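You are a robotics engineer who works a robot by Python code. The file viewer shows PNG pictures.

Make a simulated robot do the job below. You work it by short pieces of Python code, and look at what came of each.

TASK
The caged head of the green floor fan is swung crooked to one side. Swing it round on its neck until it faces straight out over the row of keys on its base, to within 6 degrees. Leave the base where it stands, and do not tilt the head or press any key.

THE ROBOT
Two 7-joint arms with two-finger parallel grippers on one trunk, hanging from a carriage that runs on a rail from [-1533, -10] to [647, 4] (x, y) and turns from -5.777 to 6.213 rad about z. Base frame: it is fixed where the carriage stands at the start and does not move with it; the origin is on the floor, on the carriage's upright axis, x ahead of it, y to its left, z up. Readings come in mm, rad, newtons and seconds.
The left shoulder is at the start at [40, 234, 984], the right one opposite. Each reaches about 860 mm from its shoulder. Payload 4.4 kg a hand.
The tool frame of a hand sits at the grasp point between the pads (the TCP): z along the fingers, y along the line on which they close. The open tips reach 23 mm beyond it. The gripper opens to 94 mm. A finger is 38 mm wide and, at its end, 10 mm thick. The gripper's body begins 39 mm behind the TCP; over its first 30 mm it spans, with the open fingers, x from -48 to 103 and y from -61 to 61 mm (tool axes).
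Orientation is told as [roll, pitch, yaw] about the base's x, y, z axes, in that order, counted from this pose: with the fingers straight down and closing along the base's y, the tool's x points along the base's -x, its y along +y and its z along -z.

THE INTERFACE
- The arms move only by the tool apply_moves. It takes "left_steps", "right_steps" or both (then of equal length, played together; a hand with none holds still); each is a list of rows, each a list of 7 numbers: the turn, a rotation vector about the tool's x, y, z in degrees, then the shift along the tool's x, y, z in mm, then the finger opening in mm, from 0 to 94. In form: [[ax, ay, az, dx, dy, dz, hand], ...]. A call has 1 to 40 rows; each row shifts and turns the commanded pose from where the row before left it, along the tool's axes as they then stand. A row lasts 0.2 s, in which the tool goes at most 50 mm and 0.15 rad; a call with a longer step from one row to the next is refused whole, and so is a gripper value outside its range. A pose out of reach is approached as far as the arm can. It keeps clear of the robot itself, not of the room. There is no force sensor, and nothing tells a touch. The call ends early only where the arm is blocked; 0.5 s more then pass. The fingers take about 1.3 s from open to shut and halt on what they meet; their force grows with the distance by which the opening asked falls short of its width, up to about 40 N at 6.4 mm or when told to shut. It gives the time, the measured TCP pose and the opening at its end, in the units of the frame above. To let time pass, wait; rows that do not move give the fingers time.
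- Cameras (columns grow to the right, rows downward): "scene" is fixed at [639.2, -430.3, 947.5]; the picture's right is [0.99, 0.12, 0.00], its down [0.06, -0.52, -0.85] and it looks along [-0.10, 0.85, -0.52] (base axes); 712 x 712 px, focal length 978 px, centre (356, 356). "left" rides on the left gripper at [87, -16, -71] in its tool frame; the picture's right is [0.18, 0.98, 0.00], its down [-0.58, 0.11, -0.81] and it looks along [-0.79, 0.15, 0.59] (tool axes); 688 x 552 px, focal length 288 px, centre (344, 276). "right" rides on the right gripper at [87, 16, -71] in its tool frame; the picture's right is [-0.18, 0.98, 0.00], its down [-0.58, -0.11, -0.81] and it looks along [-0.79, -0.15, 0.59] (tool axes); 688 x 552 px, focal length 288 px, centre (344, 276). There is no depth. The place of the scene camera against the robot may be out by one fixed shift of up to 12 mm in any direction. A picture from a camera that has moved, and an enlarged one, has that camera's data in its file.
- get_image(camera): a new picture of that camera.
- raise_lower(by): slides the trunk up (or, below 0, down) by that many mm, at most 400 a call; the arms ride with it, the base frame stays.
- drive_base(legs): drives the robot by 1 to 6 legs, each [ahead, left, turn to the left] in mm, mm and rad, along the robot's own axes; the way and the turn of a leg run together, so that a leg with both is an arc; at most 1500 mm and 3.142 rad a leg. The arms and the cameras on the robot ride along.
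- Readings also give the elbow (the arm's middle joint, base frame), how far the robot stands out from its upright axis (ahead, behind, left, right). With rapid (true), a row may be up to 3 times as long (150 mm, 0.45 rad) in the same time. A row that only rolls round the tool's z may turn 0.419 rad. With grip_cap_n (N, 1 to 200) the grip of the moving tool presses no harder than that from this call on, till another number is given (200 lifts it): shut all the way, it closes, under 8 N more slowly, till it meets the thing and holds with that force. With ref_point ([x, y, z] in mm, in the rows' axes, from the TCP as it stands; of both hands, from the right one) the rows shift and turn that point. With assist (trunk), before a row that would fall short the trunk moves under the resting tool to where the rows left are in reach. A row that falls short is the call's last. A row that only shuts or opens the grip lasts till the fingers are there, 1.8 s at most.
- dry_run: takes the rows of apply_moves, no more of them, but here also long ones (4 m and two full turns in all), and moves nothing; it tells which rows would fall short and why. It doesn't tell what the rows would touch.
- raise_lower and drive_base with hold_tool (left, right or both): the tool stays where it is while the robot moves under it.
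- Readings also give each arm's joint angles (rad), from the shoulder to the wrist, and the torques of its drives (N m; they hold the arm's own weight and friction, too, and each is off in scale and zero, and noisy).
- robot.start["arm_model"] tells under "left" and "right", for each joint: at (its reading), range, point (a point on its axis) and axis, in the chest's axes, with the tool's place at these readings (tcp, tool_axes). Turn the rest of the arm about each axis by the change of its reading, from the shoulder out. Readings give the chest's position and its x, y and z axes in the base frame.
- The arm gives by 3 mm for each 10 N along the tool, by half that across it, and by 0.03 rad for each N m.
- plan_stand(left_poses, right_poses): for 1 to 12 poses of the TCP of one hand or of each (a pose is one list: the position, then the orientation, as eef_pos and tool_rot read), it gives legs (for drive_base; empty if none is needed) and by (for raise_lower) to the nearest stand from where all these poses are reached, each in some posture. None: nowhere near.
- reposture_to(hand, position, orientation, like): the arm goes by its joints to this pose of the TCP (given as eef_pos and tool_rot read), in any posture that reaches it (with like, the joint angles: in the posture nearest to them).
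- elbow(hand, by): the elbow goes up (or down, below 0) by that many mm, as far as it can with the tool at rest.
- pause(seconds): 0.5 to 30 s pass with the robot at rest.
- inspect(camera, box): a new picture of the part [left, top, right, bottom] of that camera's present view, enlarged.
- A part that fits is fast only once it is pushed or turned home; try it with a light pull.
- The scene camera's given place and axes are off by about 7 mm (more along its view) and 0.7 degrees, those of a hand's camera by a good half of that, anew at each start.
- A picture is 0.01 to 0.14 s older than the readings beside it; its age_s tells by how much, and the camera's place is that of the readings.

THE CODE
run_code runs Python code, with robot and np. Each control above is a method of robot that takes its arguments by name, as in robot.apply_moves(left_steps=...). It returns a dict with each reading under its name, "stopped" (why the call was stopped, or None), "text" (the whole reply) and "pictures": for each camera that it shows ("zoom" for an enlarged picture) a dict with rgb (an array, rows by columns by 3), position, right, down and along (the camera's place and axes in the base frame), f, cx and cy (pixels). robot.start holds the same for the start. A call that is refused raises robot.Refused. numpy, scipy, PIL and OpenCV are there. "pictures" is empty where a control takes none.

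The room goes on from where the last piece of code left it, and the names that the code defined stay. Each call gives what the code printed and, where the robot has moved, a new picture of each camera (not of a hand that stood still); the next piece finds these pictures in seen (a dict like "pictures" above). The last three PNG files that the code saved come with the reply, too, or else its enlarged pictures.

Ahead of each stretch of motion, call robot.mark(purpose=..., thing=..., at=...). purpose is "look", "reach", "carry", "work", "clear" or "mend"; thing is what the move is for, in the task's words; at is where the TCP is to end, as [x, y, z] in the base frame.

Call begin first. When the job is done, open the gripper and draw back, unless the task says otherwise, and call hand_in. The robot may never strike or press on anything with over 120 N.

Request:
begin()

```text
The code runs in /workdir/runs/start0.
time_s: 0.0
left_eef_pos: [351.8, 326.1, 641.9]
left_tool_rot: [0.0, 0.001, 0.0]
left_grip_width: 93.9
left_joint angles: [0.021, 0.665, -0.143, 2.218, 0.744, -2.005, 0.534]
left_joint torques: [6.12, 8.41, 3.68, 7.44, 0.07, 0.03, -0.01]
left_elbow: [80.7, 462.2, 689.8]
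right_eef_pos: [445.1, -64.9, 600.7]
right_tool_rot: [-0.001, 0.0, -0.001]
right_grip_width: 94.0
right_joint angles: [0.431, 0.162, -0.689, 1.78, 0.428, -1.995, 0.791]
right_joint torques: [13.31, -1.4, 3.84, 6.73, -0.09, 0.0, -0.04]
right_elbow: [216.7, -273.7, 657.8]
trunk travel left (down, up): [-121.0, 649.0]
robot x, y, heading: [3.1, 0.6, 0.0]
stands out: [499.0, 94.0, 543.0, 345.0]
chest position: [0.4, -0.4, 984.0]
chest axes: [[1.0, 0.0, 0.0], [0.0, 1.0, 0.0], [0.0, 0.0, 1.0]]
at 0 s; pictures: scene, right, left
```

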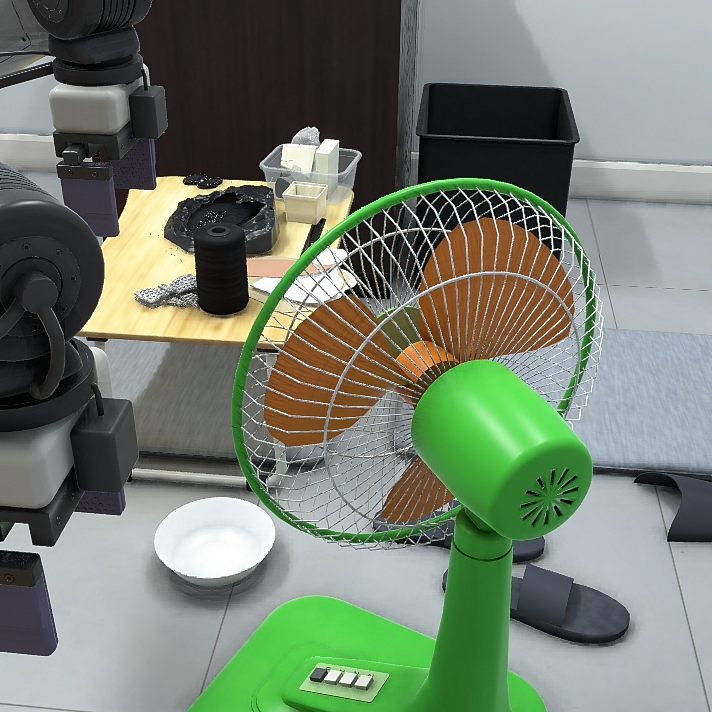

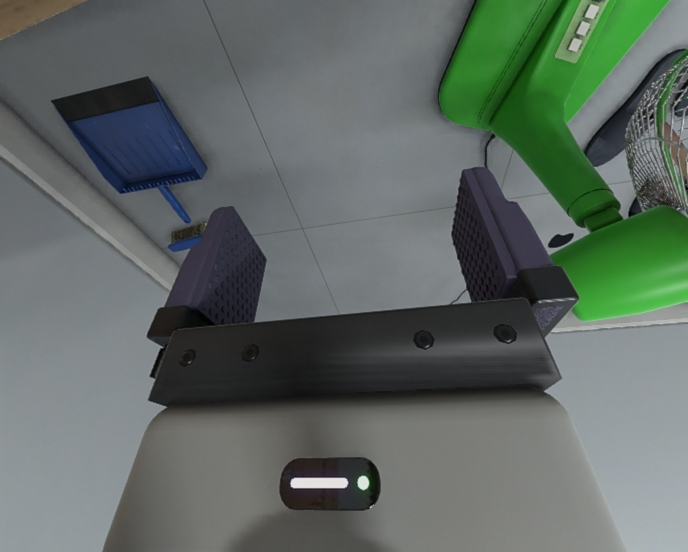

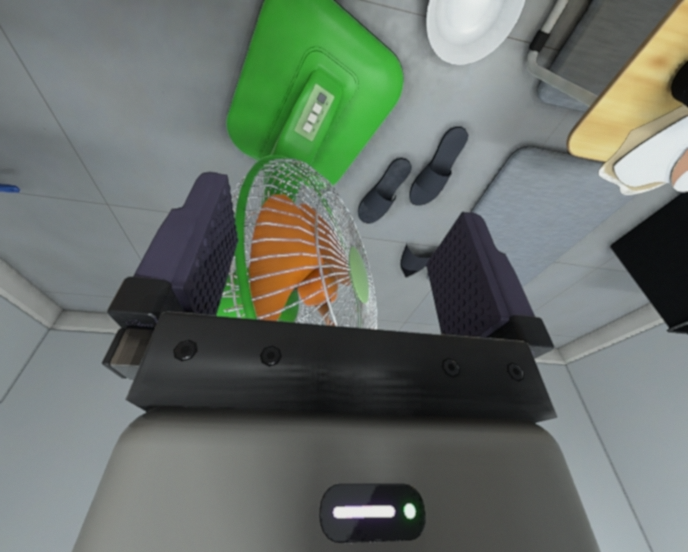

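```python
import numpy as np, cv2, os
from PIL import Image
print(os.getcwd(), os.listdir('.'))
print(robot.start.keys())
P0 = robot.start['pictures']
for k,v in P0.items():
    print(k, {a:(b if a!='rgb' else b.shape) for a,b in v.items()})
print(robot.start['arm_model'])
z1=robot.inspect(camera='scene', box=[180,500,560,712])
print(z1['text'])
print({a:(b if a!='rgb' else b.shape) for a,b in z1['pictures']['zoom'].items()})
z2=robot.inspect(camera='scene', box=[220,160,620,570])
z3=robot.inspect(camera='left', box=[200,0,440,240])
```

```text
/workdir/runs/start0 ['now.json', '.link', '.new', '.mark', '.shown', 'printed.txt', 'pics']
dict_keys(['stopped', 'text', 'time_s', 'left_eef_pos', 'left_tool_rot', 'left_grip_width', 'left_joint angles', 'left_joint torques', 'left_elbow', 'right_eef_pos', 'right_tool_rot', 'right_grip_width', 'right_joint angles', 'right_joint torques', 'right_elbow', 'trunk travel left (down, up)', 'robot x, y, heading', 'stands out', 'chest position', 'chest axes', 'pictures', 'arm_model'])
scene {'position': array([ 639.2, -430.3,  947.5]), 'right': array([0.9933, 0.1153, 0.    ]), 'down': array([ 0.06  , -0.517 , -0.8539]), 'along': array([-0.0984,  0.8482, -0.5205]), 'f': 978.1, 'cx': 356.0, 'cy': 356.0, 'age_s': 0.084, 'rgb': (712, 712, 3)}
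right {'position': array([356.4, -48.3, 672.7]), 'right': array([1.833e-01, 9.831e-01, 6.000e-04]), 'down': array([ 0.5807, -0.1088,  0.8069]), 'along': array([ 0.7933, -0.1475, -0.5908]), 'f': 287.7, 'cx': 344.0, 'cy': 276.0, 'age_s': 0.072, 'rgb': (552, 688, 3)}
left {'position': array([263.6, 308.9, 713.2]), 'right': array([-1.830e-01,  9.831e-01,  7.000e-04]), 'down': array([0.5823, 0.1079, 0.8057]), 'along': array([ 0.792 ,  0.1478, -0.5922]), 'f': 287.7, 'cx': 344.0, 'cy': 276.0, 'age_s': 0.085, 'rgb': (552, 688, 3)}
{'left': {'at': [0.02164, 0.66549, -0.14224, 2.21796, 0.74421, -2.00591, 0.53372], 'range': [[-1.15192, 2.96706], [-0.40143, 2.56563], [-2.56563, 2.56563], [0.03491, 2.51327], [-2.86234, 2.86234], [-2.00713, 2.00713], [-3.00197, 3.00197]], 'point': [[40.0, 161.4, 0.0], [40.0, 234.4, 0.0], [41.9, 303.7, -88.3], [77.4, 462.1, -296.5], [177.8, 427.4, -273.5], [350.6, 325.3, -180.2], [350.6, 325.3, -235.2]], 'axis': [[0.0, -1.0, 0.0], [0.9998, 0.0, 0.0217], [-0.017, -0.6175, 0.7864], [-0.1286, -0.7786, -0.6142], [-0.7808, 0.4613, -0.4214], [-0.5088, -0.8609, 0.0001], [0.0001, 0.0001, 1.0]], 'slides': [False, False, False, False, False, False, False], 'tcp': [350.6, 325.2, -342.2], 'tool_axes': [[-1.0, 0.0001, 0.0001], [0.0001, 1.0, -0.0001], [-0.0001, -0.0001, -1.0]]}, 'right': {'at': [0.43075, 0.16162, -0.69028, 1.78093, 0.42778, -1.99421, 0.79081], 'range': [[-1.15192, 2.96706], [-0.40143, 2.56563], [-2.56563, 2.56563], [0.03491, 2.51327], [-2.86234, 2.86234], [-2.00713, 2.00713], [-3.00197, 3.00197]], 'point': [[40.0, -161.4, 0.0], [40.0, -234.3, 0.0], [86.3, -252.4, -100.7], [217.6, -275.0, -328.7], [301.8, -208.3, -311.8], [443.7, -64.8, -220.9], [443.7, -64.8, -275.9]], 'axis': [[0.0, -1.0, 0.0], [-0.9087, 0.0, -0.4175], [0.4121, -0.161, -0.8968], [0.5267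, -0.761, 0.3786], [0.6411, 0.6482, 0.4109], [0.7108, -0.7034, 0.0004], [0.0003, -0.0003, -1.0]], 'slides': [False, False, False, False, False, False, False], 'tcp': [443.8, -64.9, -382.9], 'tool_axes': [[-1.0, 0.0001, -0.0003], [0.0001, 1.0, -0.0003], [0.0003, -0.0003, -1.0]]}}
1.87 times; it has an f, cx and cy of its own
{'position': array([ 639.2, -430.3,  947.5]), 'right': array([0.9933, 0.1153, 0.    ]), 'down': array([ 0.06  , -0.517 , -0.8539]), 'along': array([-0.0984,  0.8482, -0.5205]), 'f': 1832.7, 'cx': 329.8, 'cy': 45.0, 'age_s': 0.084, 'rgb': (712, 712, 3)}
at 0 s; pictures: 002_zoom.png, 003_zoom.png, 004_zoom.png
```

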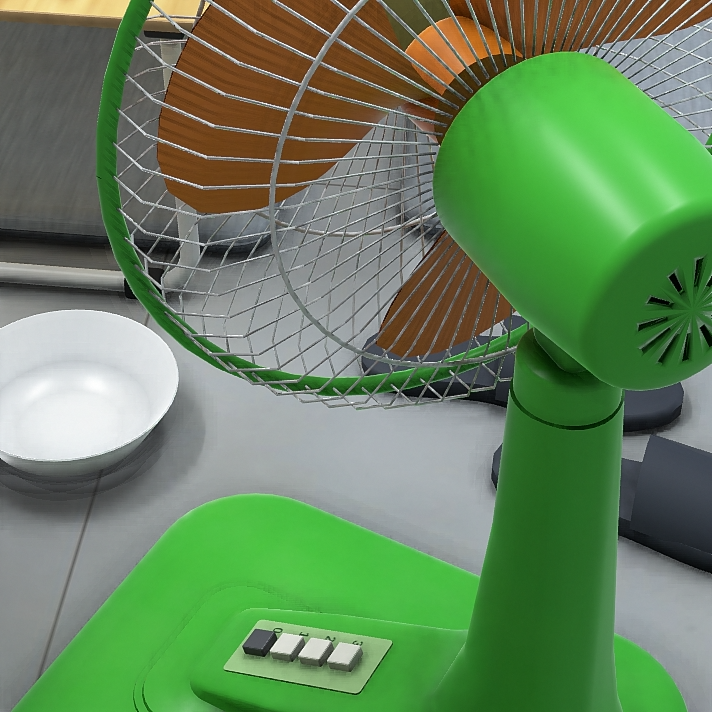

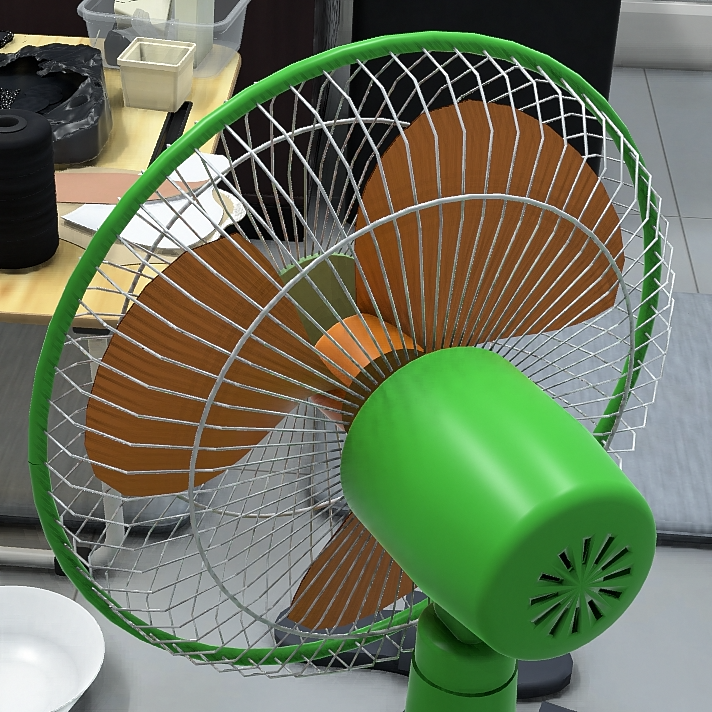

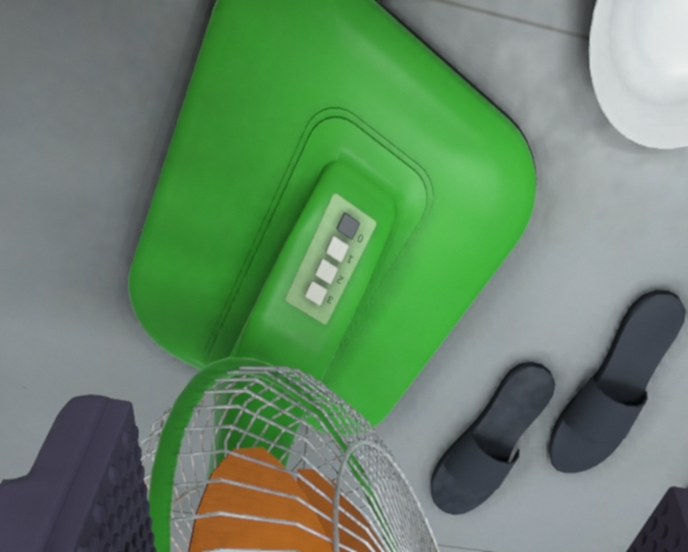

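```python
Z={}
Z['sk']=robot.inspect(camera='scene', box=[285,610,405,730-18])['pictures']['zoom']
Z['lk']=robot.inspect(camera='left', box=[265,65,365,165])['pictures']['zoom']
Z['rk']=robot.inspect(camera='right', box=[530,0,640,90])['pictures']['zoom']
for k,v in Z.items(): print(k, {a:(b if a!='rgb' else b.shape) for a,b in v.items()})
```

```text
sk {'position': array([ 639.2, -430.3,  947.5]), 'right': array([0.9933, 0.1153, 0.    ]), 'down': array([ 0.06  , -0.517 , -0.8539]), 'along': array([-0.0984,  0.8482, -0.5205]), 'f': 5803.4, 'cx': 421.3, 'cy': -1400.3, 'age_s': 0.084, 'rgb': (712, 712, 3)}
lk {'position': array([263.6, 308.9, 713.2]), 'right': array([-1.830e-01,  9.831e-01,  7.000e-04]), 'down': array([0.5823, 0.1079, 0.8057]), 'along': array([ 0.792 ,  0.1478, -0.5922]), 'f': 1588.1, 'cx': 504.1, 'cy': 1164.7, 'age_s': 0.085, 'rgb': (552, 688, 3)}
rk {'position': array([356.4, -48.3, 672.7]), 'right': array([1.833e-01, 9.831e-01, 6.000e-04]), 'down': array([ 0.5807, -0.1088,  0.8069]), 'along': array([ 0.7933, -0.1475, -0.5908]), 'f': 1764.6, 'cx': -1134.1, 'cy': 1692.8, 'age_s': 0.072, 'rgb': (552, 688, 3)}
at 0 s; pictures: 005_zoom.png, 006_zoom.png, 007_zoom.png
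```

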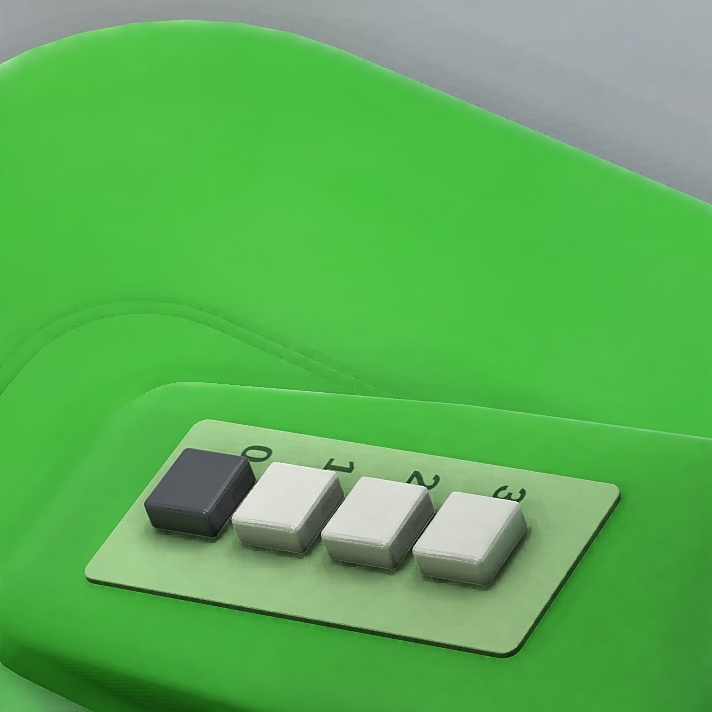

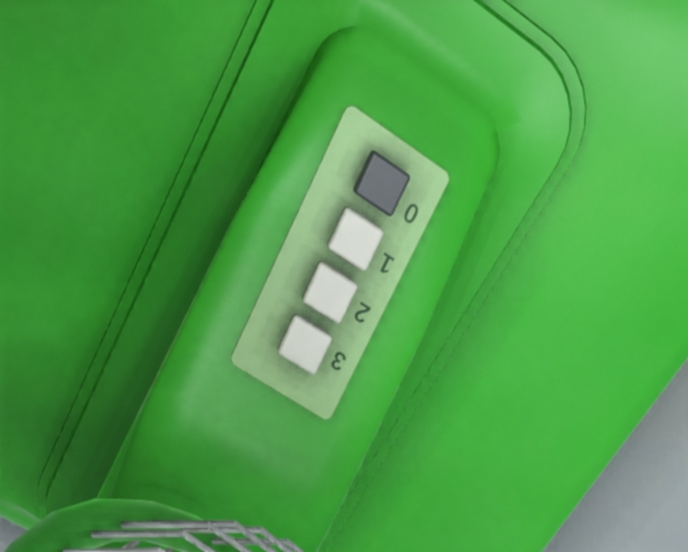

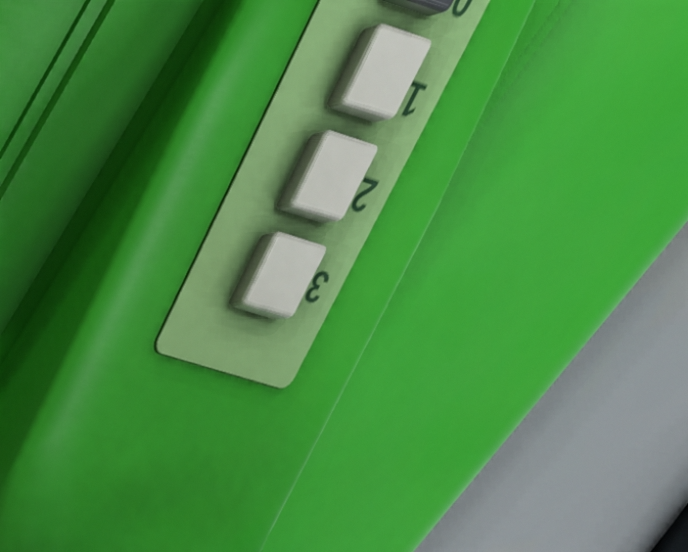

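```python
def ray(c,u,v):
    d=np.array(c['along'])+np.array(c['right'])*(u-c['cx'])/c['f']+np.array(c['down'])*(v-c['cy'])/c['f']
    return np.array(c['position'],float), d/np.linalg.norm(d)
def proj(c,p):
    q=np.asarray(p,float)-c['position']
    z=q@c['along']
    return np.stack([c['cx']+c['f']*(q@c['right'])/z, c['cy']+c['f']*(q@c['down'])/z],-1)
def tri(obs):
    A=np.zeros((3,3));b=np.zeros(3);R=[]
    for c,u,v in obs:
        o,d=ray(c,u,v);M=np.eye(3)-np.outer(d,d);A+=M;b+=M@o;R.append((o,M))
    p=np.linalg.solve(A,b)
    return p,[round(float(np.linalg.norm(M@(p-o))),1) for o,M in R]
def onz(c,u,v,z):
    o,d=ray(c,u,v);return o+d*(z-o[2])/d[2]
np.set_printoptions(precision=1,suppress=True)
sk,lk,rk=Z['sk'],Z['lk'],Z['rk']
K=[tri([(sk,200,480),(lk,382,183)]),
tri([(sk,289,495),(lk,356,238),(rk,387,71)]),
tri([(sk,378,510),(lk,331,292),(rk,335,175)]),
tri([(sk,470,526),(lk,306,344),(rk,284,274)])]
for k in K: print(k)
C=[tri([(sk,198,417),(lk,452,175)]),tri([(sk,81,578),(lk,349,102)]),tri([(sk,513,656),(lk,229,360),(rk,153,352)]),tri([(sk,624,485),(lk,329,422),(rk,289,391)])]
for k in C: print(k)
def ang(d): return np.degrees(np.arctan2(d[1],d[0]))
print(ang(K[0][0]-K[3][0]),ang(K[1][0]-K[3][0]),ang(C[0][0]-C[3][0]),ang(C[1][0]-C[2][0]))
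```

```text
(array([516.6, 309. ,  81.5]), [5.9, 5.9])
(array([535.9, 301.5,  89.4]), [7.1, 4.6, 3.3])
(array([553.4, 294.3,  96.2]), [7.2, 4.7, 3.2])
(array([571. , 286.9, 102.9]), [7.0, 4.7, 3.0])
(array([512.9, 333.7,  70.9]), [6.6, 6.6])
(array([496.7, 294. ,  69.7]), [6.4, 6.4])
(array([582. , 258.6, 104.5]), [7.4, 4.5, 3.5])
(array([598.3, 298.2, 105.3]), [7.6, 5.1, 3.2])
157.8625571984757 157.51289917716082 157.42083140446084 157.42721769960815
at 0 s; pictures: none, as the robot has not moved
```

```python
Z['sn']=robot.inspect(camera='scene', box=[410,480,560,630])['pictures']['zoom']
Z['rn']=robot.inspect(camera='right', box=[488,30,688,330])['pictures']['zoom']
Z['lh']=robot.inspect(camera='left', box=[200,140,400,340])['pictures']['zoom']
for k in ['sn','rn','lh']: print(k, {a:(b if a!='rgb' else b.shape) for a,b in Z[k].items()})
```

```text
sn {'position': array([ 639.2, -430.3,  947.5]), 'right': array([1. , 0.1, 0. ]), 'down': array([ 0.1, -0.5, -0.9]), 'along': array([-0.1,  0.8, -0.5]), 'f': 4642.7, 'cx': -256.3, 'cy': -588.6, 'age_s': 0.084, 'rgb': (712, 712, 3)}
rn {'position': array([356.4, -48.3, 672.7]), 'right': array([0.2, 1. , 0. ]), 'down': array([ 0.6, -0.1,  0.8]), 'along': array([ 0.8, -0.1, -0.6]), 'f': 529.4, 'cx': 55.0, 'cy': 452.6, 'age_s': 0.072, 'rgb': (552, 688, 3)}
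lh {'position': array([263.6, 308.9, 713.2]), 'right': array([-0.2,  1. ,  0. ]), 'down': array([0.6, 0.1, 0.8]), 'along': array([ 0.8,  0.1, -0.6]), 'f': 794.1, 'cx': 465.4, 'cy': 375.4, 'age_s': 0.085, 'rgb': (552, 688, 3)}
at 0 s; pictures: 008_zoom.png, 009_zoom.png, 010_zoom.png
```

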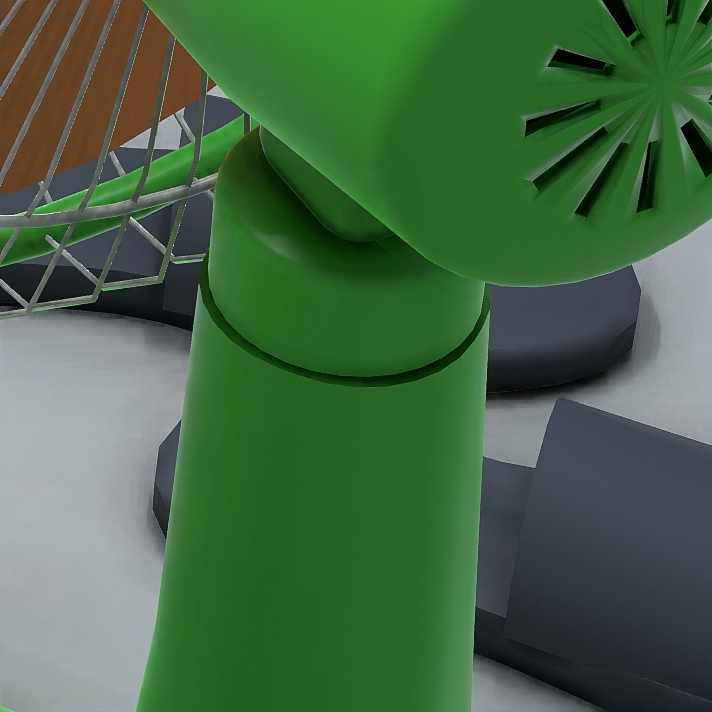

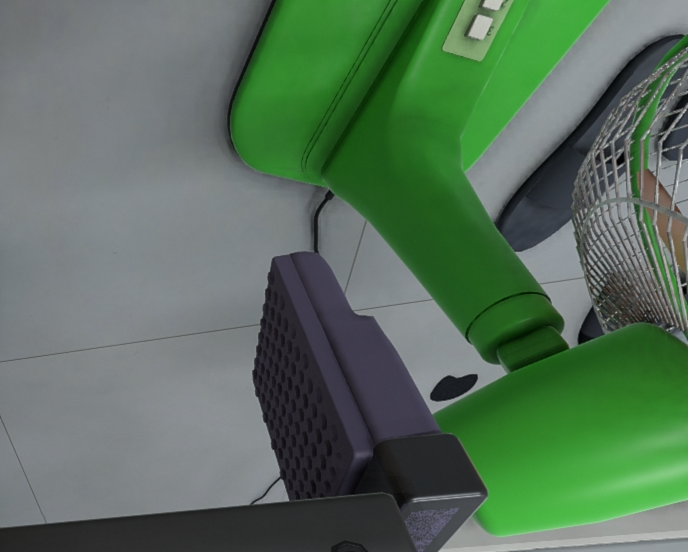

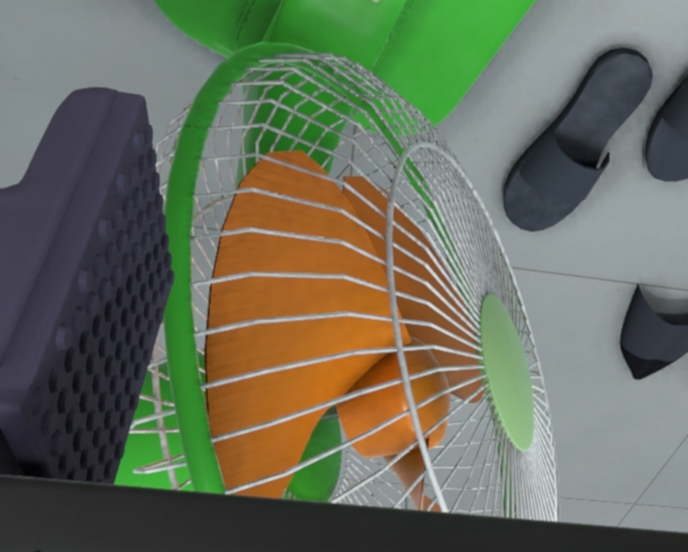

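```python
from scipy.optimize import least_squares
sh=z2['pictures']['zoom']; lh=Z['lh']; rn=Z['rn']; sn=Z['sn']
def green(rgb):
    r,g,b=[rgb[...,i].astype(int) for i in range(3)]
    return (g>r*1.35+8)&(g>b*1.35+8)
# radial scan in the scene zoom
def scan(c,ctr,rough,w=22):
    G=green(c['rgb']);out=[]
    for p in rough:
        p=np.array(p,float);d=p-ctr;d/=np.linalg.norm(d)
        ts=np.arange(-w,w,0.5);pts=p+ts[:,None]*d
        ok=(pts[:,0]>=0)&(pts[:,0]<G.shape[1]-1)&(pts[:,1]>=0)&(pts[:,1]<G.shape[0]-1)
        ts=ts[ok];pts=pts[ok]
        m=G[np.round(pts[:,1]).astype(int),np.round(pts[:,0]).astype(int)]
        if m.sum()>6: 
            t=ts[m];out.append(p+d*(t.min()+t.max())/2)
    return np.array(out)
rs=[(440,41),(380,45),(320,62),(260,92),(200,135),(150,183),(100,250),(62,320),(43,390),(39,450),(47,510),(70,565),(115,620),(170,648),(240,658),(310,652),(380,632),(500,48),(560,75),(610,122),(640,180),(652,250),(645,325),(625,395)]
S=scan(sh,np.array([345,350.]),rs)
L=np.array([(243,57),(222,78),(203,112),(187,160),(180,215),(180,270),(183,330),(190,390),(199,440),(210,485)],float)
R=np.array([(640,150),(639,190),(646,230),(660,275),(678,320),(652,115),(675,75)],float)
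def circ(x,n=720):
    c=x[:3];yaw,pit,r=x[3:6]
    nn=np.array([np.cos(yaw)*np.cos(pit),np.sin(yaw)*np.cos(pit),np.sin(pit)])
    a=np.array([-np.sin(yaw),np.cos(yaw),0]);b=np.cross(nn,a)
    t=np.linspace(0,2*np.pi,n)
    return c+r*(np.cos(t)[:,None]*a+np.sin(t)[:,None]*b)
def dist(c,pts,C3):
    uv=proj(c,C3)
    A=uv[:-1];B=uv[1:];D=B-A
    out=[]
    for p in pts:
        t=np.clip(((p-A)*D).sum(1)/(D*D).sum(1),0,1)
        out.append(np.min(np.linalg.norm(A+t[:,None]*D-p,axis=1)))
    return np.array(out)/c['f']*1000
def res(x,obs):
    C3=circ(x)
    return np.concatenate([dist(c,p,C3)*w for c,p,w in obs])
x0=np.array([630,290,480,np.radians(115),0,170.])
for obs in ([(sh,S,1),(lh,L,.5)],[(sh,S,1),(lh,L,.5),(rn,R,.5)]):
    f=least_squares(res,x0,args=(obs,),x_scale=[10,10,10,.05,.05,10],loss='soft_l1')
    print(f.x[:3],np.degrees(f.x[3:5]),f.x[5],f.fun.round(1))
xr=f.x
def overlay(c,curves,pts=None,name='o.png'):
    im=np.ascontiguousarray(c['rgb'].copy())
    for C3 in curves:
        uv=proj(c,C3)
        cv2.polylines(im,[np.round(uv).astype(np.int32)],False,(255,0,255),1)
    if pts is not None:
        for p in pts: cv2.circle(im,(int(p[0]),int(p[1])),3,(255,0,0),-1)
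    Image.fromarray(im).save(name)
overlay(sh,[circ(xr)],S,'a.png');overlay(lh,[circ(xr)],L,'b.png');overlay(rn,[circ(xr)],R,'c.png')
# neck seam
Ns=np.array([(203,275),(208,305),(235,338),(280,365),(330,379),(370,382),(420,372),(465,345),(485,315)],float)
Nr=np.array([(468,332),(475,316),(495,301),(520,293),(543,294)],float)
def resn(x):
    C3=circ(np.array([x[0],x[1],x[2],0,np.pi/2,x[3]]))
    return np.concatenate([dist(sn,Ns,C3),dist(rn,Nr,C3)])
g=least_squares(resn,[680,240,340,28.]);print(g.x,g.fun)
```

```text
[615.7 343.7 456.6] [122.3   0.6] 187.45487108420568 [ 0.3  0.2  0.1  0.3  0.4  0.1  0.   0.1  0.3  0.2  0.   1.1  1.4  0.4
  1.5  1.5  1.4  0.1  0.5  0.8  0.   0.5  0.6  0.3 10.4  7.8  5.1  2.
  0.9  0.7  0.5  2.   3.2  4.1]
[617.3 335.7 462.6] [120.3  -0.6] 182.68942188907207 [1.5 0.7 0.1 0.6 0.9 1.3 1.  0.2 0.9 2.7 4.  6.1 6.6 4.7 4.  2.  0.1 1.9
 1.2 0.1 0.9 3.1 4.6 5.  5.2 4.9 3.6 1.3 0.6 0.9 0.1 0.9 1.7 2.1 1.1 1.4
 0.3 0.4 1.1 3.4 7.1]
[675.7 236.9 356.5  25.2] [2.2 3.  2.9 2.7 2.6 2.8 2.4 1.9 1.5 3.9 1.1 0.9 2.9 0.3]
at 0 s; pictures: a.png, b.png, c.png
```

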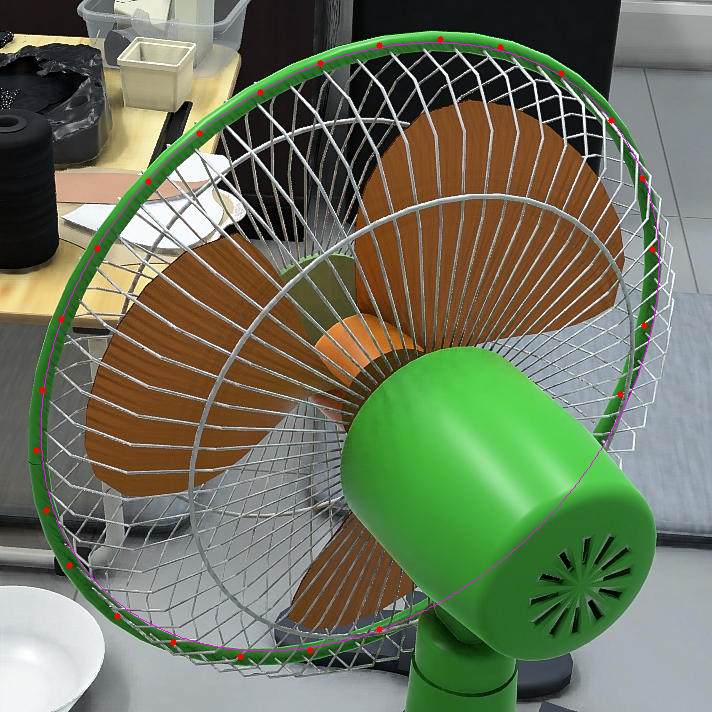

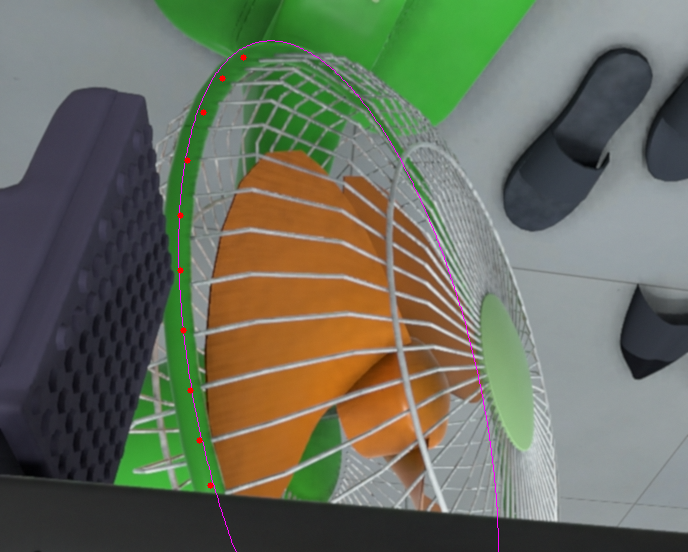

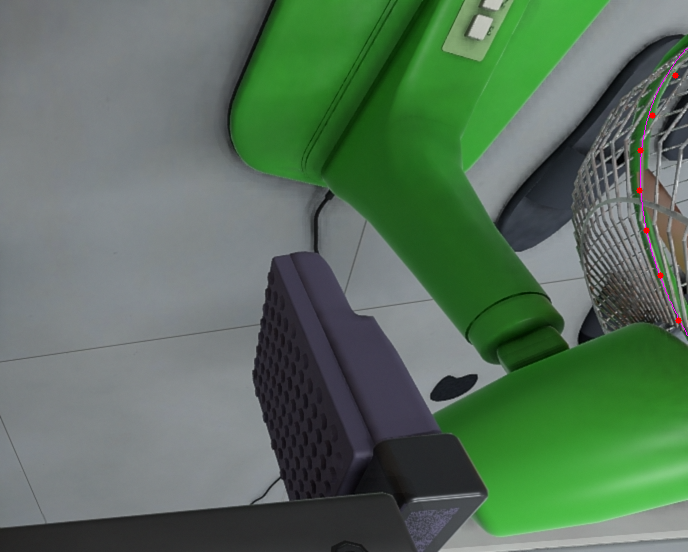

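```python
Z['se']=robot.inspect(camera='scene', box=[490,230,620,360])['pictures']['zoom']
Z['sl']=robot.inspect(camera='scene', box=[222,290,372,440])['pictures']['zoom']
Z['re']=robot.inspect(camera='right', box=[588,40,688,220])['pictures']['zoom']
```

```text
at 0 s; pictures: 011_zoom.png, 012_zoom.png, 013_zoom.png
```

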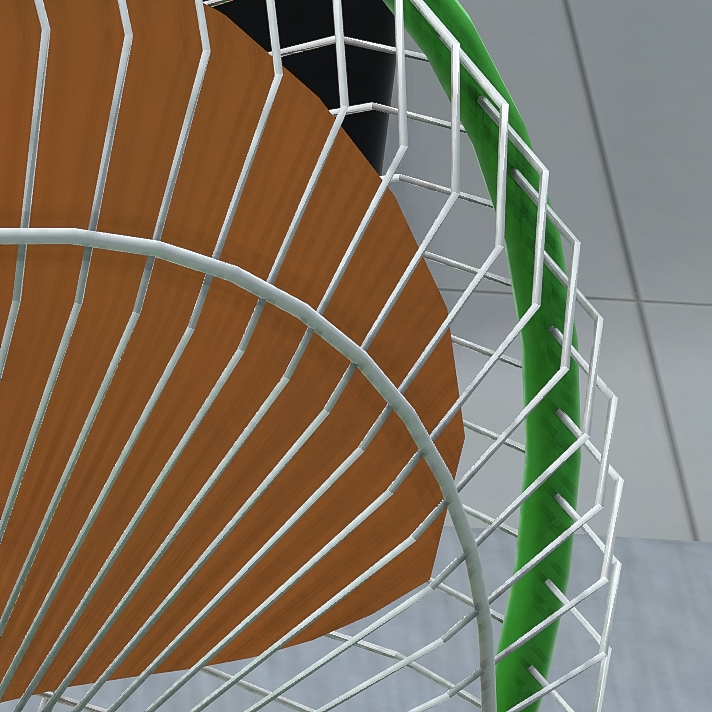

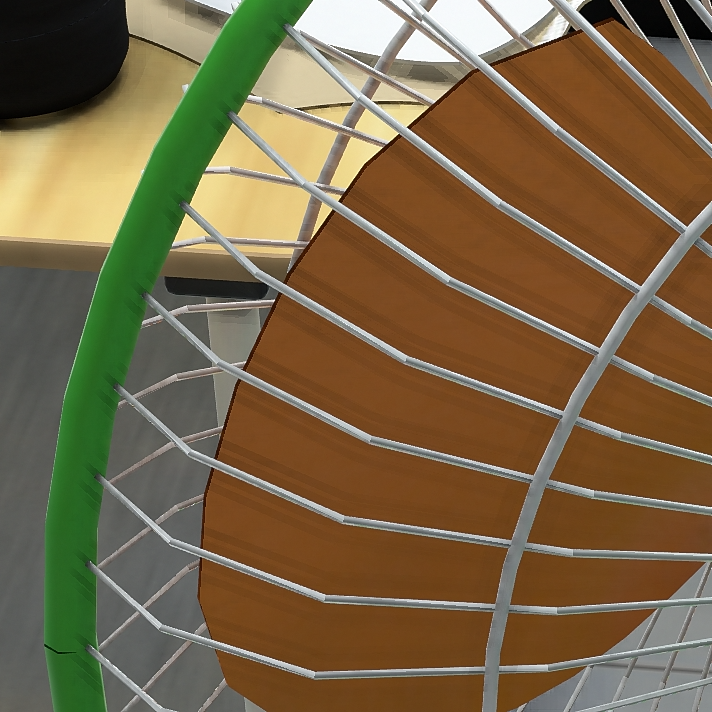

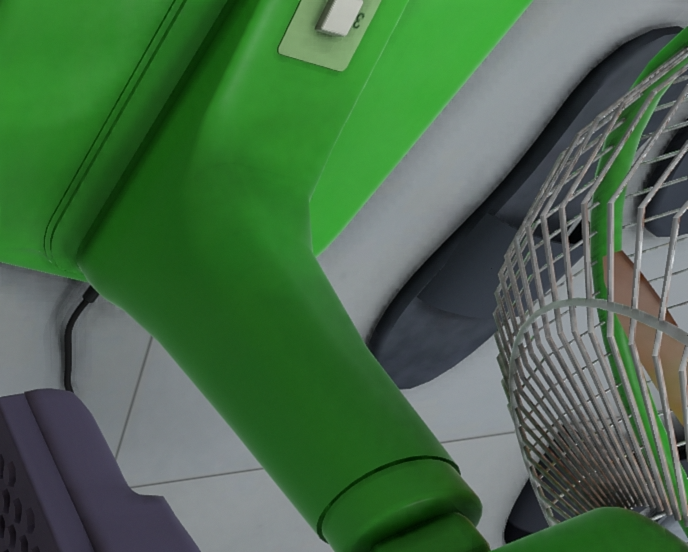

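```python
from scipy.spatial.transform import Rotation as Rot
se,sl,re=Z['se'],Z['sl'],Z['re']
def adj(c,e):
    Rm=Rot.from_rotvec(np.radians(e[3:6])).as_matrix()
    d=dict(c);d['position']=np.array(c['position'])+e[:3]
    for k in('right','down','along'): d[k]=Rm@np.array(c[k])
    return d
A=lambda l:np.array(l,float)
rings={
'c1':([183,-22],[('s',se,A([(456,42),(505,106),(545,173),(577,243),(600,319),(614,398),(621,481),(618,564),(608,650)])),('s',sl,A([(163,629),(171,541),(189,453),(218,363),(257,273),(304,184),(360,96)]))]),
'c2':([160,-45],[('s',se,A([(46,32),(127,36),(206,50),(278,73),(344,108),(404,148),(456,193),(500,246),(537,305),(566,369),(587,436),(600,507),(605,580),(604,655)])),('s',sl,A([(315,675),(325,598),(343,519),(369,439),(405,360),(448,281),(499,204),(557,130),(622,60)]))]),
'c3':([115,-60],[('s',se,A([(17,301),(79,304),(137,313),(191,329),(241,351),(288,379),(329,412),(363,450),(392,492),(415,538),(432,587),(442,640)])),('s',sl,A([(547,667),(557,610),(572,553),(592,494),(620,435),(653,378),(693,322)]))]),
'rr':([125,-58],[('s',se,A([(20,236),(80,237),(160,248),(237,273),(303,312),(360,358),(410,415),(447,480),(474,556),(487,630),(489,700)])),('s',sl,A([(492,690),(502,607),(517,547),(538,480),(567,420),(601,356),(643,294),(700,222)])),('r',re,A([(512,365),(525,330),(550,308),(585,302),(630,312),(675,335)]))]),
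'f1':([180,20],[('s',se,A([(336,39),(372,106),(398,178)])),('s',sl,A([(262,100),(228,169),(204,241),(186,308),(176,377)]))]),
'fr':([125,55],[('l',lh,A([(420,144),(400,165),(390,220),(393,290),(402,350),(418,430),(438,500)])),('s',sl,A([(412,20),(375,78),(340,135),(318,190),(305,232)])),('s',sh,A([(400,122),(350,121),(300,131),(250,153),(200,187)]))]),
}
rimobs=[('s',sh,S),('l',lh,L[1:]),('r',re,A([(607,200),(604,240),(613,170),(630,120),(650,85),(618,340),(640,410),(668,470)]))]
pts=[[('s',sk,200,480),('l',lk,382,183)],
[('s',sk,289,495),('l',lk,356,238),('r',rk,387,71)],
[('s',sk,378,510),('l',lk,331,292),('r',rk,335,175)],
[('s',sk,470,526),('l',lk,306,344),('r',rk,284,274)],
[('s',sk,198,417),('l',lk,452,175)],[('s',sk,81,578),('l',lk,349,102)],
[('s',sk,513,656),('l',lk,229,360),('r',rk,153,352)],[('s',sk,624,485),('l',lk,329,422),('r',rk,289,391)]]
names=list(rings)
def unpack(x):
    E={'s':x[0:6],'l':x[6:12],'r':x[12:18]}
    return E,x[18:24],x[24:28],x[28:28+2*len(names)].reshape(-1,2),x[28+2*len(names)],x[29+2*len(names)]
def nvec(h): return np.array([np.cos(h[3])*np.cos(h[4]),np.sin(h[3])*np.cos(h[4]),np.sin(h[4])])
def ringc(h,r,n): 
    y=h.copy();y[:3]=h[:3]+n*nvec(h);y[5]=r;return circ(y,240)
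def sdist(c,pts,C3):
    uv=proj(c,C3);Aa=uv[:-1];D=uv[1:]-Aa;out=[]
    for p in pts:
        t=np.clip(((p-Aa)*D).sum(1)/(D*D).sum(1),0,1);v=Aa+t[:,None]*D-p
        dd=np.linalg.norm(v,axis=1);i=dd.argmin();out.append(dd[i]*np.sign(D[i,0]*v[i,1]-D[i,1]*v[i,0]))
    return np.array(out)/c['f']*1000
sig={'s':0.8,'l':3.,'r':3.}
def resall(x,verbose=False):
    E,h,nk,rg,capn,backn=unpack(x);out=[]
    out+=[E['s'][:3]/8,E['s'][3:]/0.5,E['l'][:3]/3,E['l'][3:]/0.3,E['r'][:3]/3,E['r'][3:]/0.3]
    C3=circ(h,240)
    for k,c,p in rimobs: out.append(sdist(adj(c,E[k]),p,C3)/sig[k])
    for nm,(r,n) in zip(names,rg):
        C3=ringc(h,r,n)
        for k,c,p in rings[nm][1]: out.append(sdist(adj(c,E[k]),p,C3)/sig[k])
    C3=circ(np.array([nk[0],nk[1],nk[2],0,np.pi/2,nk[3]]),120)
    out.append(sdist(adj(sn,E['s']),Ns,C3)/1.0);out.append(sdist(adj(re,E['r']),A([(321,530),(330,505),(360,480),(400,462),(440,458),(456,466)]),C3)/3)
    out.append((proj(adj(lh,E['l']),h[:3]+capn*nvec(h))-[507,371])/lh['f']*1000/3)
    out.append((proj(adj(sh,E['s']),h[:3]+backn*nvec(h))-[580,585])/sh['f']*1000/1.5)
    PP=[]
    for ob in pts:
        o=[(adj(c,E[k]),u,v) for k,c,u,v in ob];p,_=tri(o);PP.append(p)
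        for (c,u,v),(k,_,_,_) in zip(o,ob): out.append((proj(c,p)-[u,v])/c['f']*1000/sig[k]*1.5)
    PP=np.array(PP)
    # the neck lies in the head's mid plane and the key row's
    a=np.array([-np.sin(h[3]),np.cos(h[3])]);out.append([(nk[:2]-h[:2])@a/1.0])
    d=(PP[0]-PP[3]+PP[4]-PP[7]+PP[5]-PP[6])[:2];d/=np.linalg.norm(d);pa=np.array([-d[1],d[0]])
    if verbose: print('keys dir',ang(d),'neck off key line',(nk[:2]-PP[:4,:2].mean(0))@pa); print(PP); print([np.round(np.sqrt(np.mean(np.square(o))),2) for o in out])
    return np.concatenate([np.ravel(o) for o in out])
x0=np.concatenate([np.zeros(18),[616,343,457,np.radians(122.3),0,187],[680,242,355,26],np.ravel([rings[n][0] for n in names]),[70,-215]])
xs=np.ones(len(x0));xs[21:23]=.005;xs[[3,4,5,9,10,11,15,16,17]]=.1
F=least_squares(resall,x0,x_scale=xs,loss='soft_l1',max_nfev=60)
E,H,NK,RG,capn,backn=unpack(F.x)
np.set_printoptions(precision=2,suppress=True)
print(E);print('head',H[:3],np.degrees(H[3:5]),H[5]);print('neck',NK);print(dict(zip(names,RG)),capn,backn)
_=resall(F.x,True)
cur=[circ(H)]+[ringc(H,r,n) for r,n in RG]
overlay(adj(sh,E['s']),cur,None,'a.png');overlay(adj(lh,E['l']),cur,None,'b.png');overlay(adj(re,E['r']),cur,None,'c.png')
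```

```text
{'s': array([ 6.32,  1.38, -0.83,  0.05, -0.41, -0.18]), 'l': array([ 0.06, -0.15, -1.03,  0.15,  0.06,  0.19]), 'r': array([-0.79, -0.04,  1.17, -0.09,  0.02, -0.18])}
head [627.93 342.75 457.54] [122.18  -0.  ] 186.85730939460586
neck [688.31 246.63 347.79  26.83]
{'c1': array([179.91, -28.04]), 'c2': array([159.81, -50.11]), 'c3': array([119.89, -60.44]), 'rr': array([129.87, -58.11]), 'f1': array([171.04,   7.14]), 'fr': array([124.87,  52.97])} 61.88686528846377 -194.71336689304394
keys dir 157.33998710008825 neck off key line 0.3672076399231129
[[525.5  314.74  71.03]
 [543.37 307.55  77.81]
 [561.19 300.25  84.78]
 [579.06 292.73  91.62]
 [521.87 339.95  59.8 ]
 [505.31 299.47  59.29]
 [590.1  263.85  93.42]
 [606.95 304.29  93.84]]
[np.float64(0.47), np.float64(0.52), np.float64(0.2), np.float64(0.49), np.float64(0.27), np.float64(0.4), np.float64(0.48), np.float64(0.47), np.float64(0.36), np.float64(0.18), np.float64(0.31), np.float64(0.23), np.float64(0.19), np.float64(0.16), np.float64(0.26), np.float64(0.22), np.float64(0.43), np.float64(0.36), np.float64(1.67), np.float64(2.66), np.float64(0.68), np.float64(0.36), np.float64(1.04), np.float64(0.18), np.float64(0.22), np.float64(0.17), np.float64(0.14), np.float64(0.4), np.float64(0.23), np.float64(0.46), np.float64(0.24), np.float64(0.23), np.float64(0.22), np.float64(0.09), np.float64(0.16), np.float64(0.26), np.float64(0.03), np.float64(0.15), np.float64(0.43), np.float64(0.25), np.float64(0.14), np.float64(0.08), np.float64(0.31), np.float64(0.16), np.float64(0.34), np.float64(0.72), np.float64(0.23), np.float64(0.16), np.float64(0.08)]
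at 0 s; pictures: a.png, b.png, c.png
```

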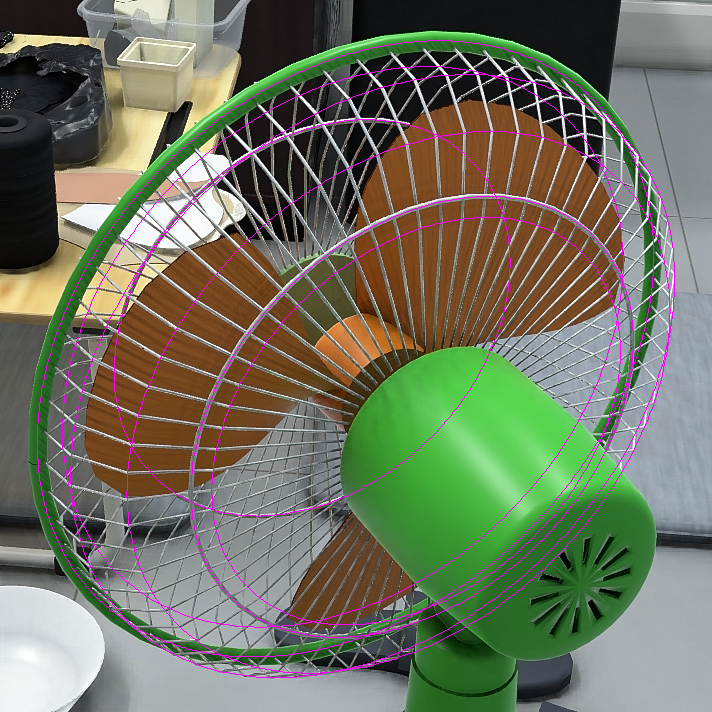

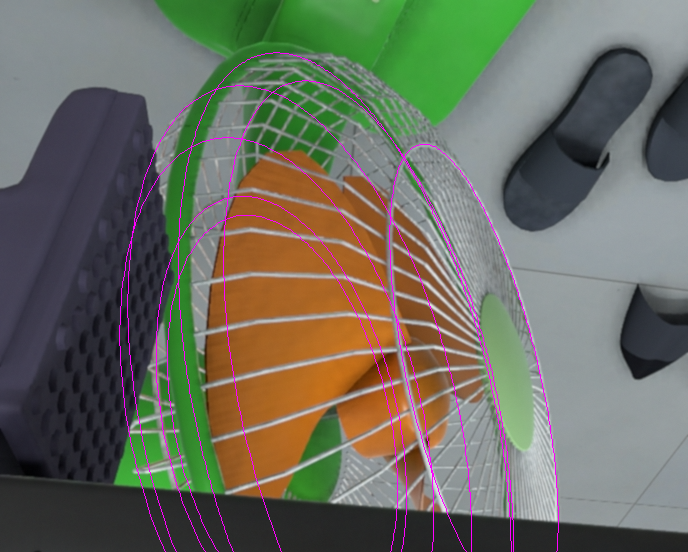

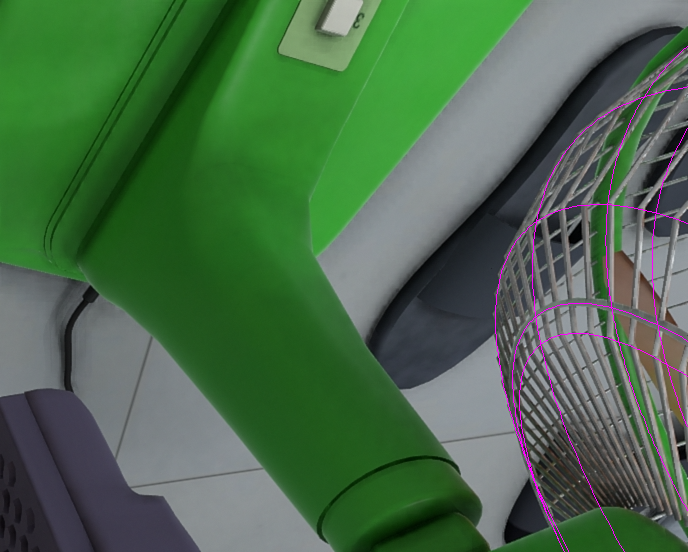

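```python
Z['lf']=robot.inspect(camera='left', box=[235,185,360,300])['pictures']['zoom']
lf=adj(Z['lf'],E['l'])
cur=[circ(H),ringc(H,180,24),ringc(H,160,44),ringc(H,120,54)]
overlay(lf,cur,None,'a.png')
sc=adj(P0['scene'],E['s']);lc=adj(P0['left'],E['l'])
print('table corner',tri([(sc,289,345),(lc,570,145)]))
print('bowl',tri([(sc,214,538),(lc,476,8)]))
```

```text
table corner (array([434.19, 707.2 , 267.82]), [7.0, 7.0])
bowl (array([344.9 , 562.71,  31.89]), [1.4, 1.4])
at 0 s; pictures: a.png
```

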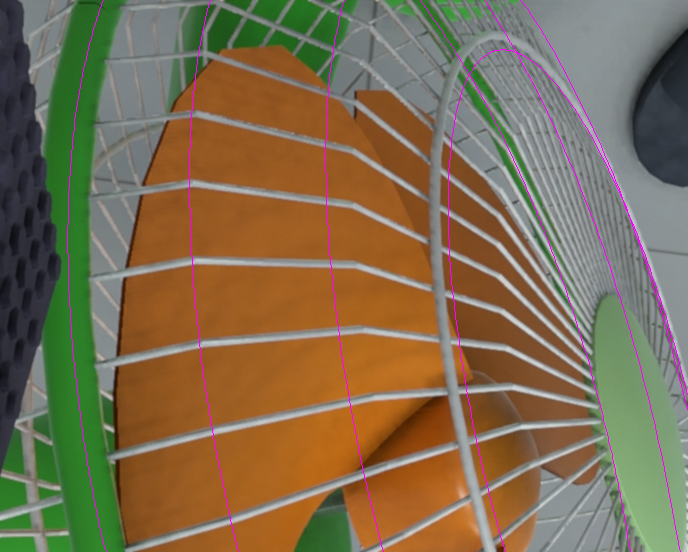

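```python
R0=np.diag([-1.,1,-1])
def Rtool(rpy): return Rot.from_euler('xyz',rpy).as_matrix()@R0
def Rz(d): return Rot.from_euler('z',d,degrees=True).as_matrix()
def rows_from(p,Rm,poses,grips):
    rows=[]
    for (q,Q),g in zip(poses,grips):
        rv=Rot.from_matrix(Rm.T@Q).as_rotvec(degrees=True);d=Rm.T@(q-p)
        rows.append([*map(float,rv),*map(float,d),float(g)]);p,Rm=q,Q
    return rows
psi0=np.degrees(H[3]);neck=np.array([NK[0],NK[1],0.])
n0=np.array([np.cos(H[3]),np.sin(H[3]),0]);a0=np.array([-n0[1],n0[0],0]);ez=np.array([0,0,1.])
prof_r=[0,35,100,125,150,180,187,193];prof_n=[63,63,59,54,47,25,7,0]
def clear(P,dpsi=0):
    q=(P-neck)@Rz(dpsi)+neck-H[:3]
    n=q@n0;r=np.hypot(q@a0,q[:,2])
    rr=np.linspace(0,193,194);nn=np.interp(rr,prof_r,prof_n)
    d=np.hypot(r[:,None]-rr,np.abs(n)[:,None]-nn).min(1)
    return np.where((r<193)&(np.abs(n)<np.interp(r,prof_r,prof_n)),-d,d)
def box(x,y,z,k=7): return np.array(np.meshgrid(np.linspace(*x,k),np.linspace(*y,k),np.linspace(*z,k))).reshape(3,-1).T
def fingers(g): return np.vstack([box((-19,19),(g/2,g/2+10),(-39,23)),box((-19,19),(-g/2-10,-g/2),(-39,23))])
body=np.vstack([box((-48,103),(-61,61),(-69,-39)),box((-75,110),(-61,61),(-170,-80))])
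Rc=Rot.from_euler('ZY',[psi0-180+18,-50],degrees=True).as_matrix()@R0
print('tool z',Rc[:,2])
Cpt=H[:3]+50*n0+131*a0-35*ez
Tc=Cpt-Rc@np.array([-19,0,23.])
print('contact',Cpt,'TCP',Tc,clear(fingers(0)@Rc.T+Tc).min(),clear(body@Rc.T+Tc).min())
Tpre=Tc+22*n0
p0=np.array(robot.start['left_eef_pos']);Rs=Rtool(robot.start['left_tool_rot'])
N=13;u=np.arange(1,N+1)/N;s=(1-np.cos(np.pi*u))/2
rv=Rot.from_matrix(Rs.T@Rc).as_rotvec()
ctrl=(p0+Tpre)/2+np.array([-22,12,-25.])
poses=[((1-t)**2*p0+2*t*(1-t)*ctrl+t*t*Tpre,Rs@Rot.from_rotvec(rv*t).as_matrix()) for t in s]
grips=np.clip(94*(1-u*1.4),0,94)
for (q,Q),g in zip(poses,grips): print(q,round(clear(fingers(g)@Q.T+q).min()),round(clear(body@Q.T+q).min()))
rowsA=rows_from(p0,Rs,poses,grips)
def arc(T,Q,degs): return [(neck+Rz(d)@(T-neck),Rz(d)@Q) for d in degs]
test=rows_from(Tpre,Rc,arc(Tc,Rc,np.linspace(0,36,10)),[0]*10)
print(robot.dry_run(left_steps=rowsA+test)['text'])
```

```text
tool z [ 0.59 -0.49 -0.64]
contact [490.43 315.3  422.54] TCP [467.51 334.41 422.77] -1.5029952460814953 26.772423423686604
[352.68 326.83 638.  ] 130 140
[355.38 328.94 626.65] 123 135
[360.04 332.12 608.85] 113 126
[366.81 335.98 586.11] 101 114
[375.74 340.03 560.26] 88 102
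[386.69 343.85 533.22] 76 91
[399.23 347.1  506.81] 63 81
[412.62 349.58 482.56] 50 70
[425.89 351.28 461.63] 39 62
[437.88 352.28 444.83] 31 55
[447.47 352.78 432.62] 25 51
[453.66 352.98 425.24] 21 48
[455.8  353.03 422.77] 20 48
every row is in reach
at 0 s; pictures: scene
```

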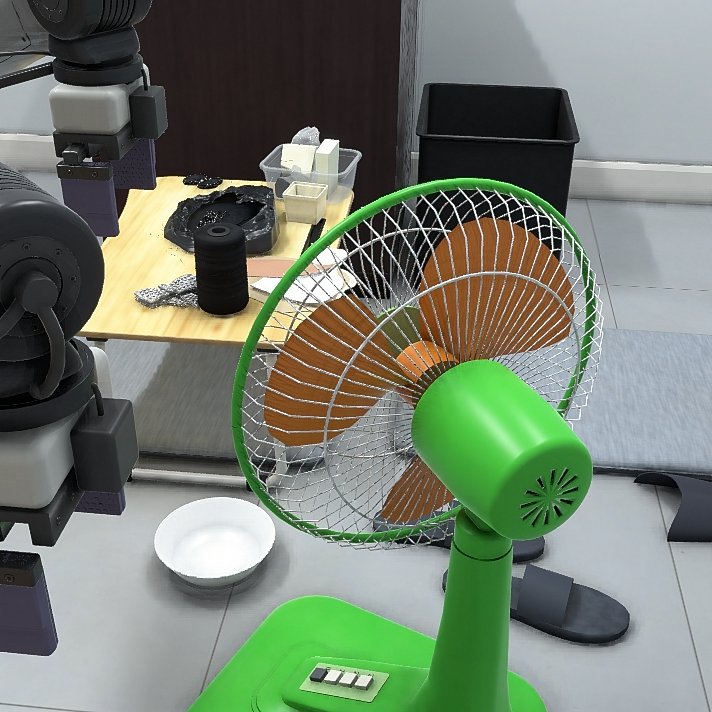

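```python
robot.mark(purpose='reach',thing='caged head of the green floor fan',at=[float(v) for v in Tpre])
r1=robot.apply_moves(left_steps=rowsA)
print(r1['text'])
```

```text
time_s: 3.1
left_eef_pos: [454.3, 352.9, 422.5]
left_tool_rot: [-0.002, -0.868, -0.688]
left_grip_width: 0.0
left_joint angles: [0.005, 0.654, -0.368, 1.325, 1.552, -0.546, -1.178]
left_joint torques: [6.76, 10.6, 3.81, 8.11, 0.34, 0.33, 0.05]
left_elbow: [71.3, 453.0, 681.3]
right_eef_pos: [444.9, -64.9, 600.7]
right_tool_rot: [-0.001, 0.0, -0.001]
right_grip_width: 94.0
right_joint angles: [0.431, 0.162, -0.691, 1.78, 0.428, -1.993, 0.791]
right_joint torques: [13.34, -2.01, 3.81, 6.33, -0.09, 0.0, 0.02]
right_elbow: [216.7, -273.7, 657.8]
left joints allow a turn about the tool's z of: [1.745, -4.189]
trunk travel left (down, up): [-121.0, 649.0]
robot x, y, heading: [3.1, 0.6, 0.0]
stands out: [499.0, 94.0, 531.0, 345.0]
chest position: [0.3, -0.4, 984.2]
chest axes: [[1.0, 0.0, -0.0001], [0.0, 1.0, 0.0], [0.0001, 0.0, 1.0]]
at 3 s; pictures: scene, left
```

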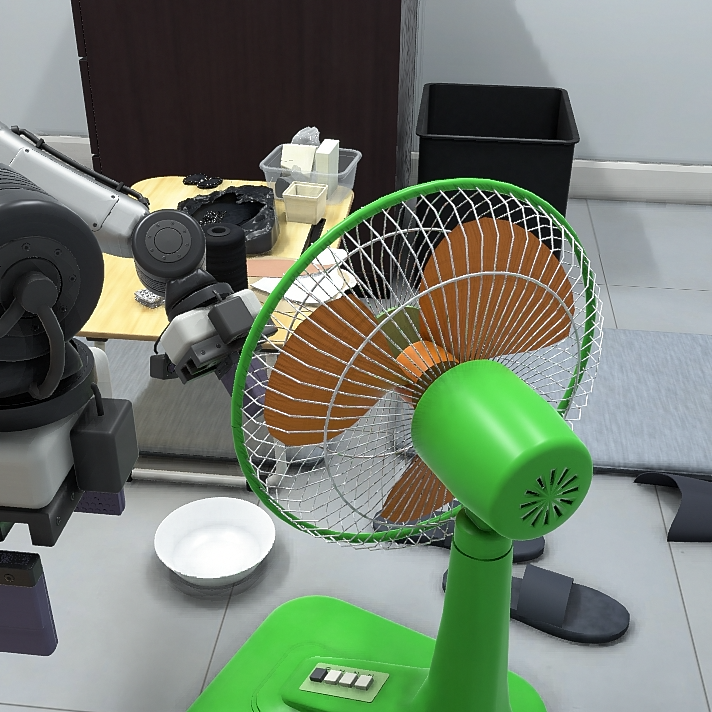

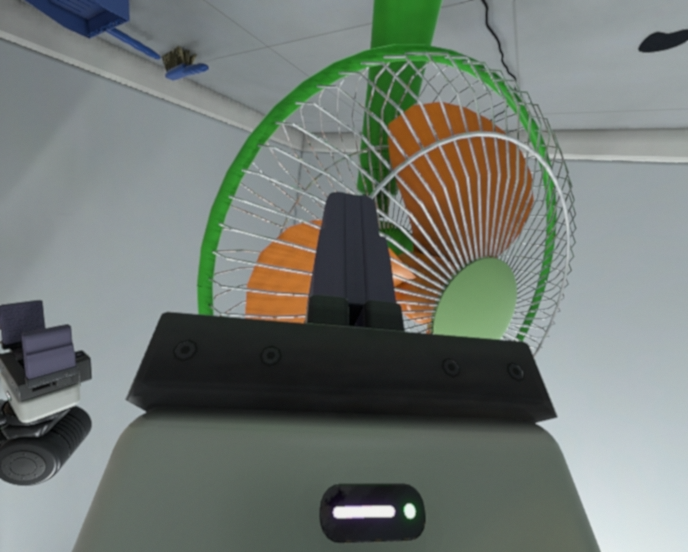

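```python
l1=seen['left']
cur=[circ(H),ringc(H,125,53),ringc(H,35,62)]
overlay(adj(l1,E['l']),cur,None,'a.png')
print(tri([(adj(l1,E['l']),476,303),(adj(lh,E['l']),507,371)]),H[:3]+capn*n0)
Z['sb']=robot.inspect(camera='scene', box=[180,500,560,712])['pictures']['zoom']
Z['rb']=robot.inspect(camera='right', box=[420,0,688,215])['pictures']['zoom']
```

```text
(array([595.24, 392.6 , 456.78]), [2.8, 2.8]) [594.97 395.13 457.54]
at 3 s; pictures: a.png
```

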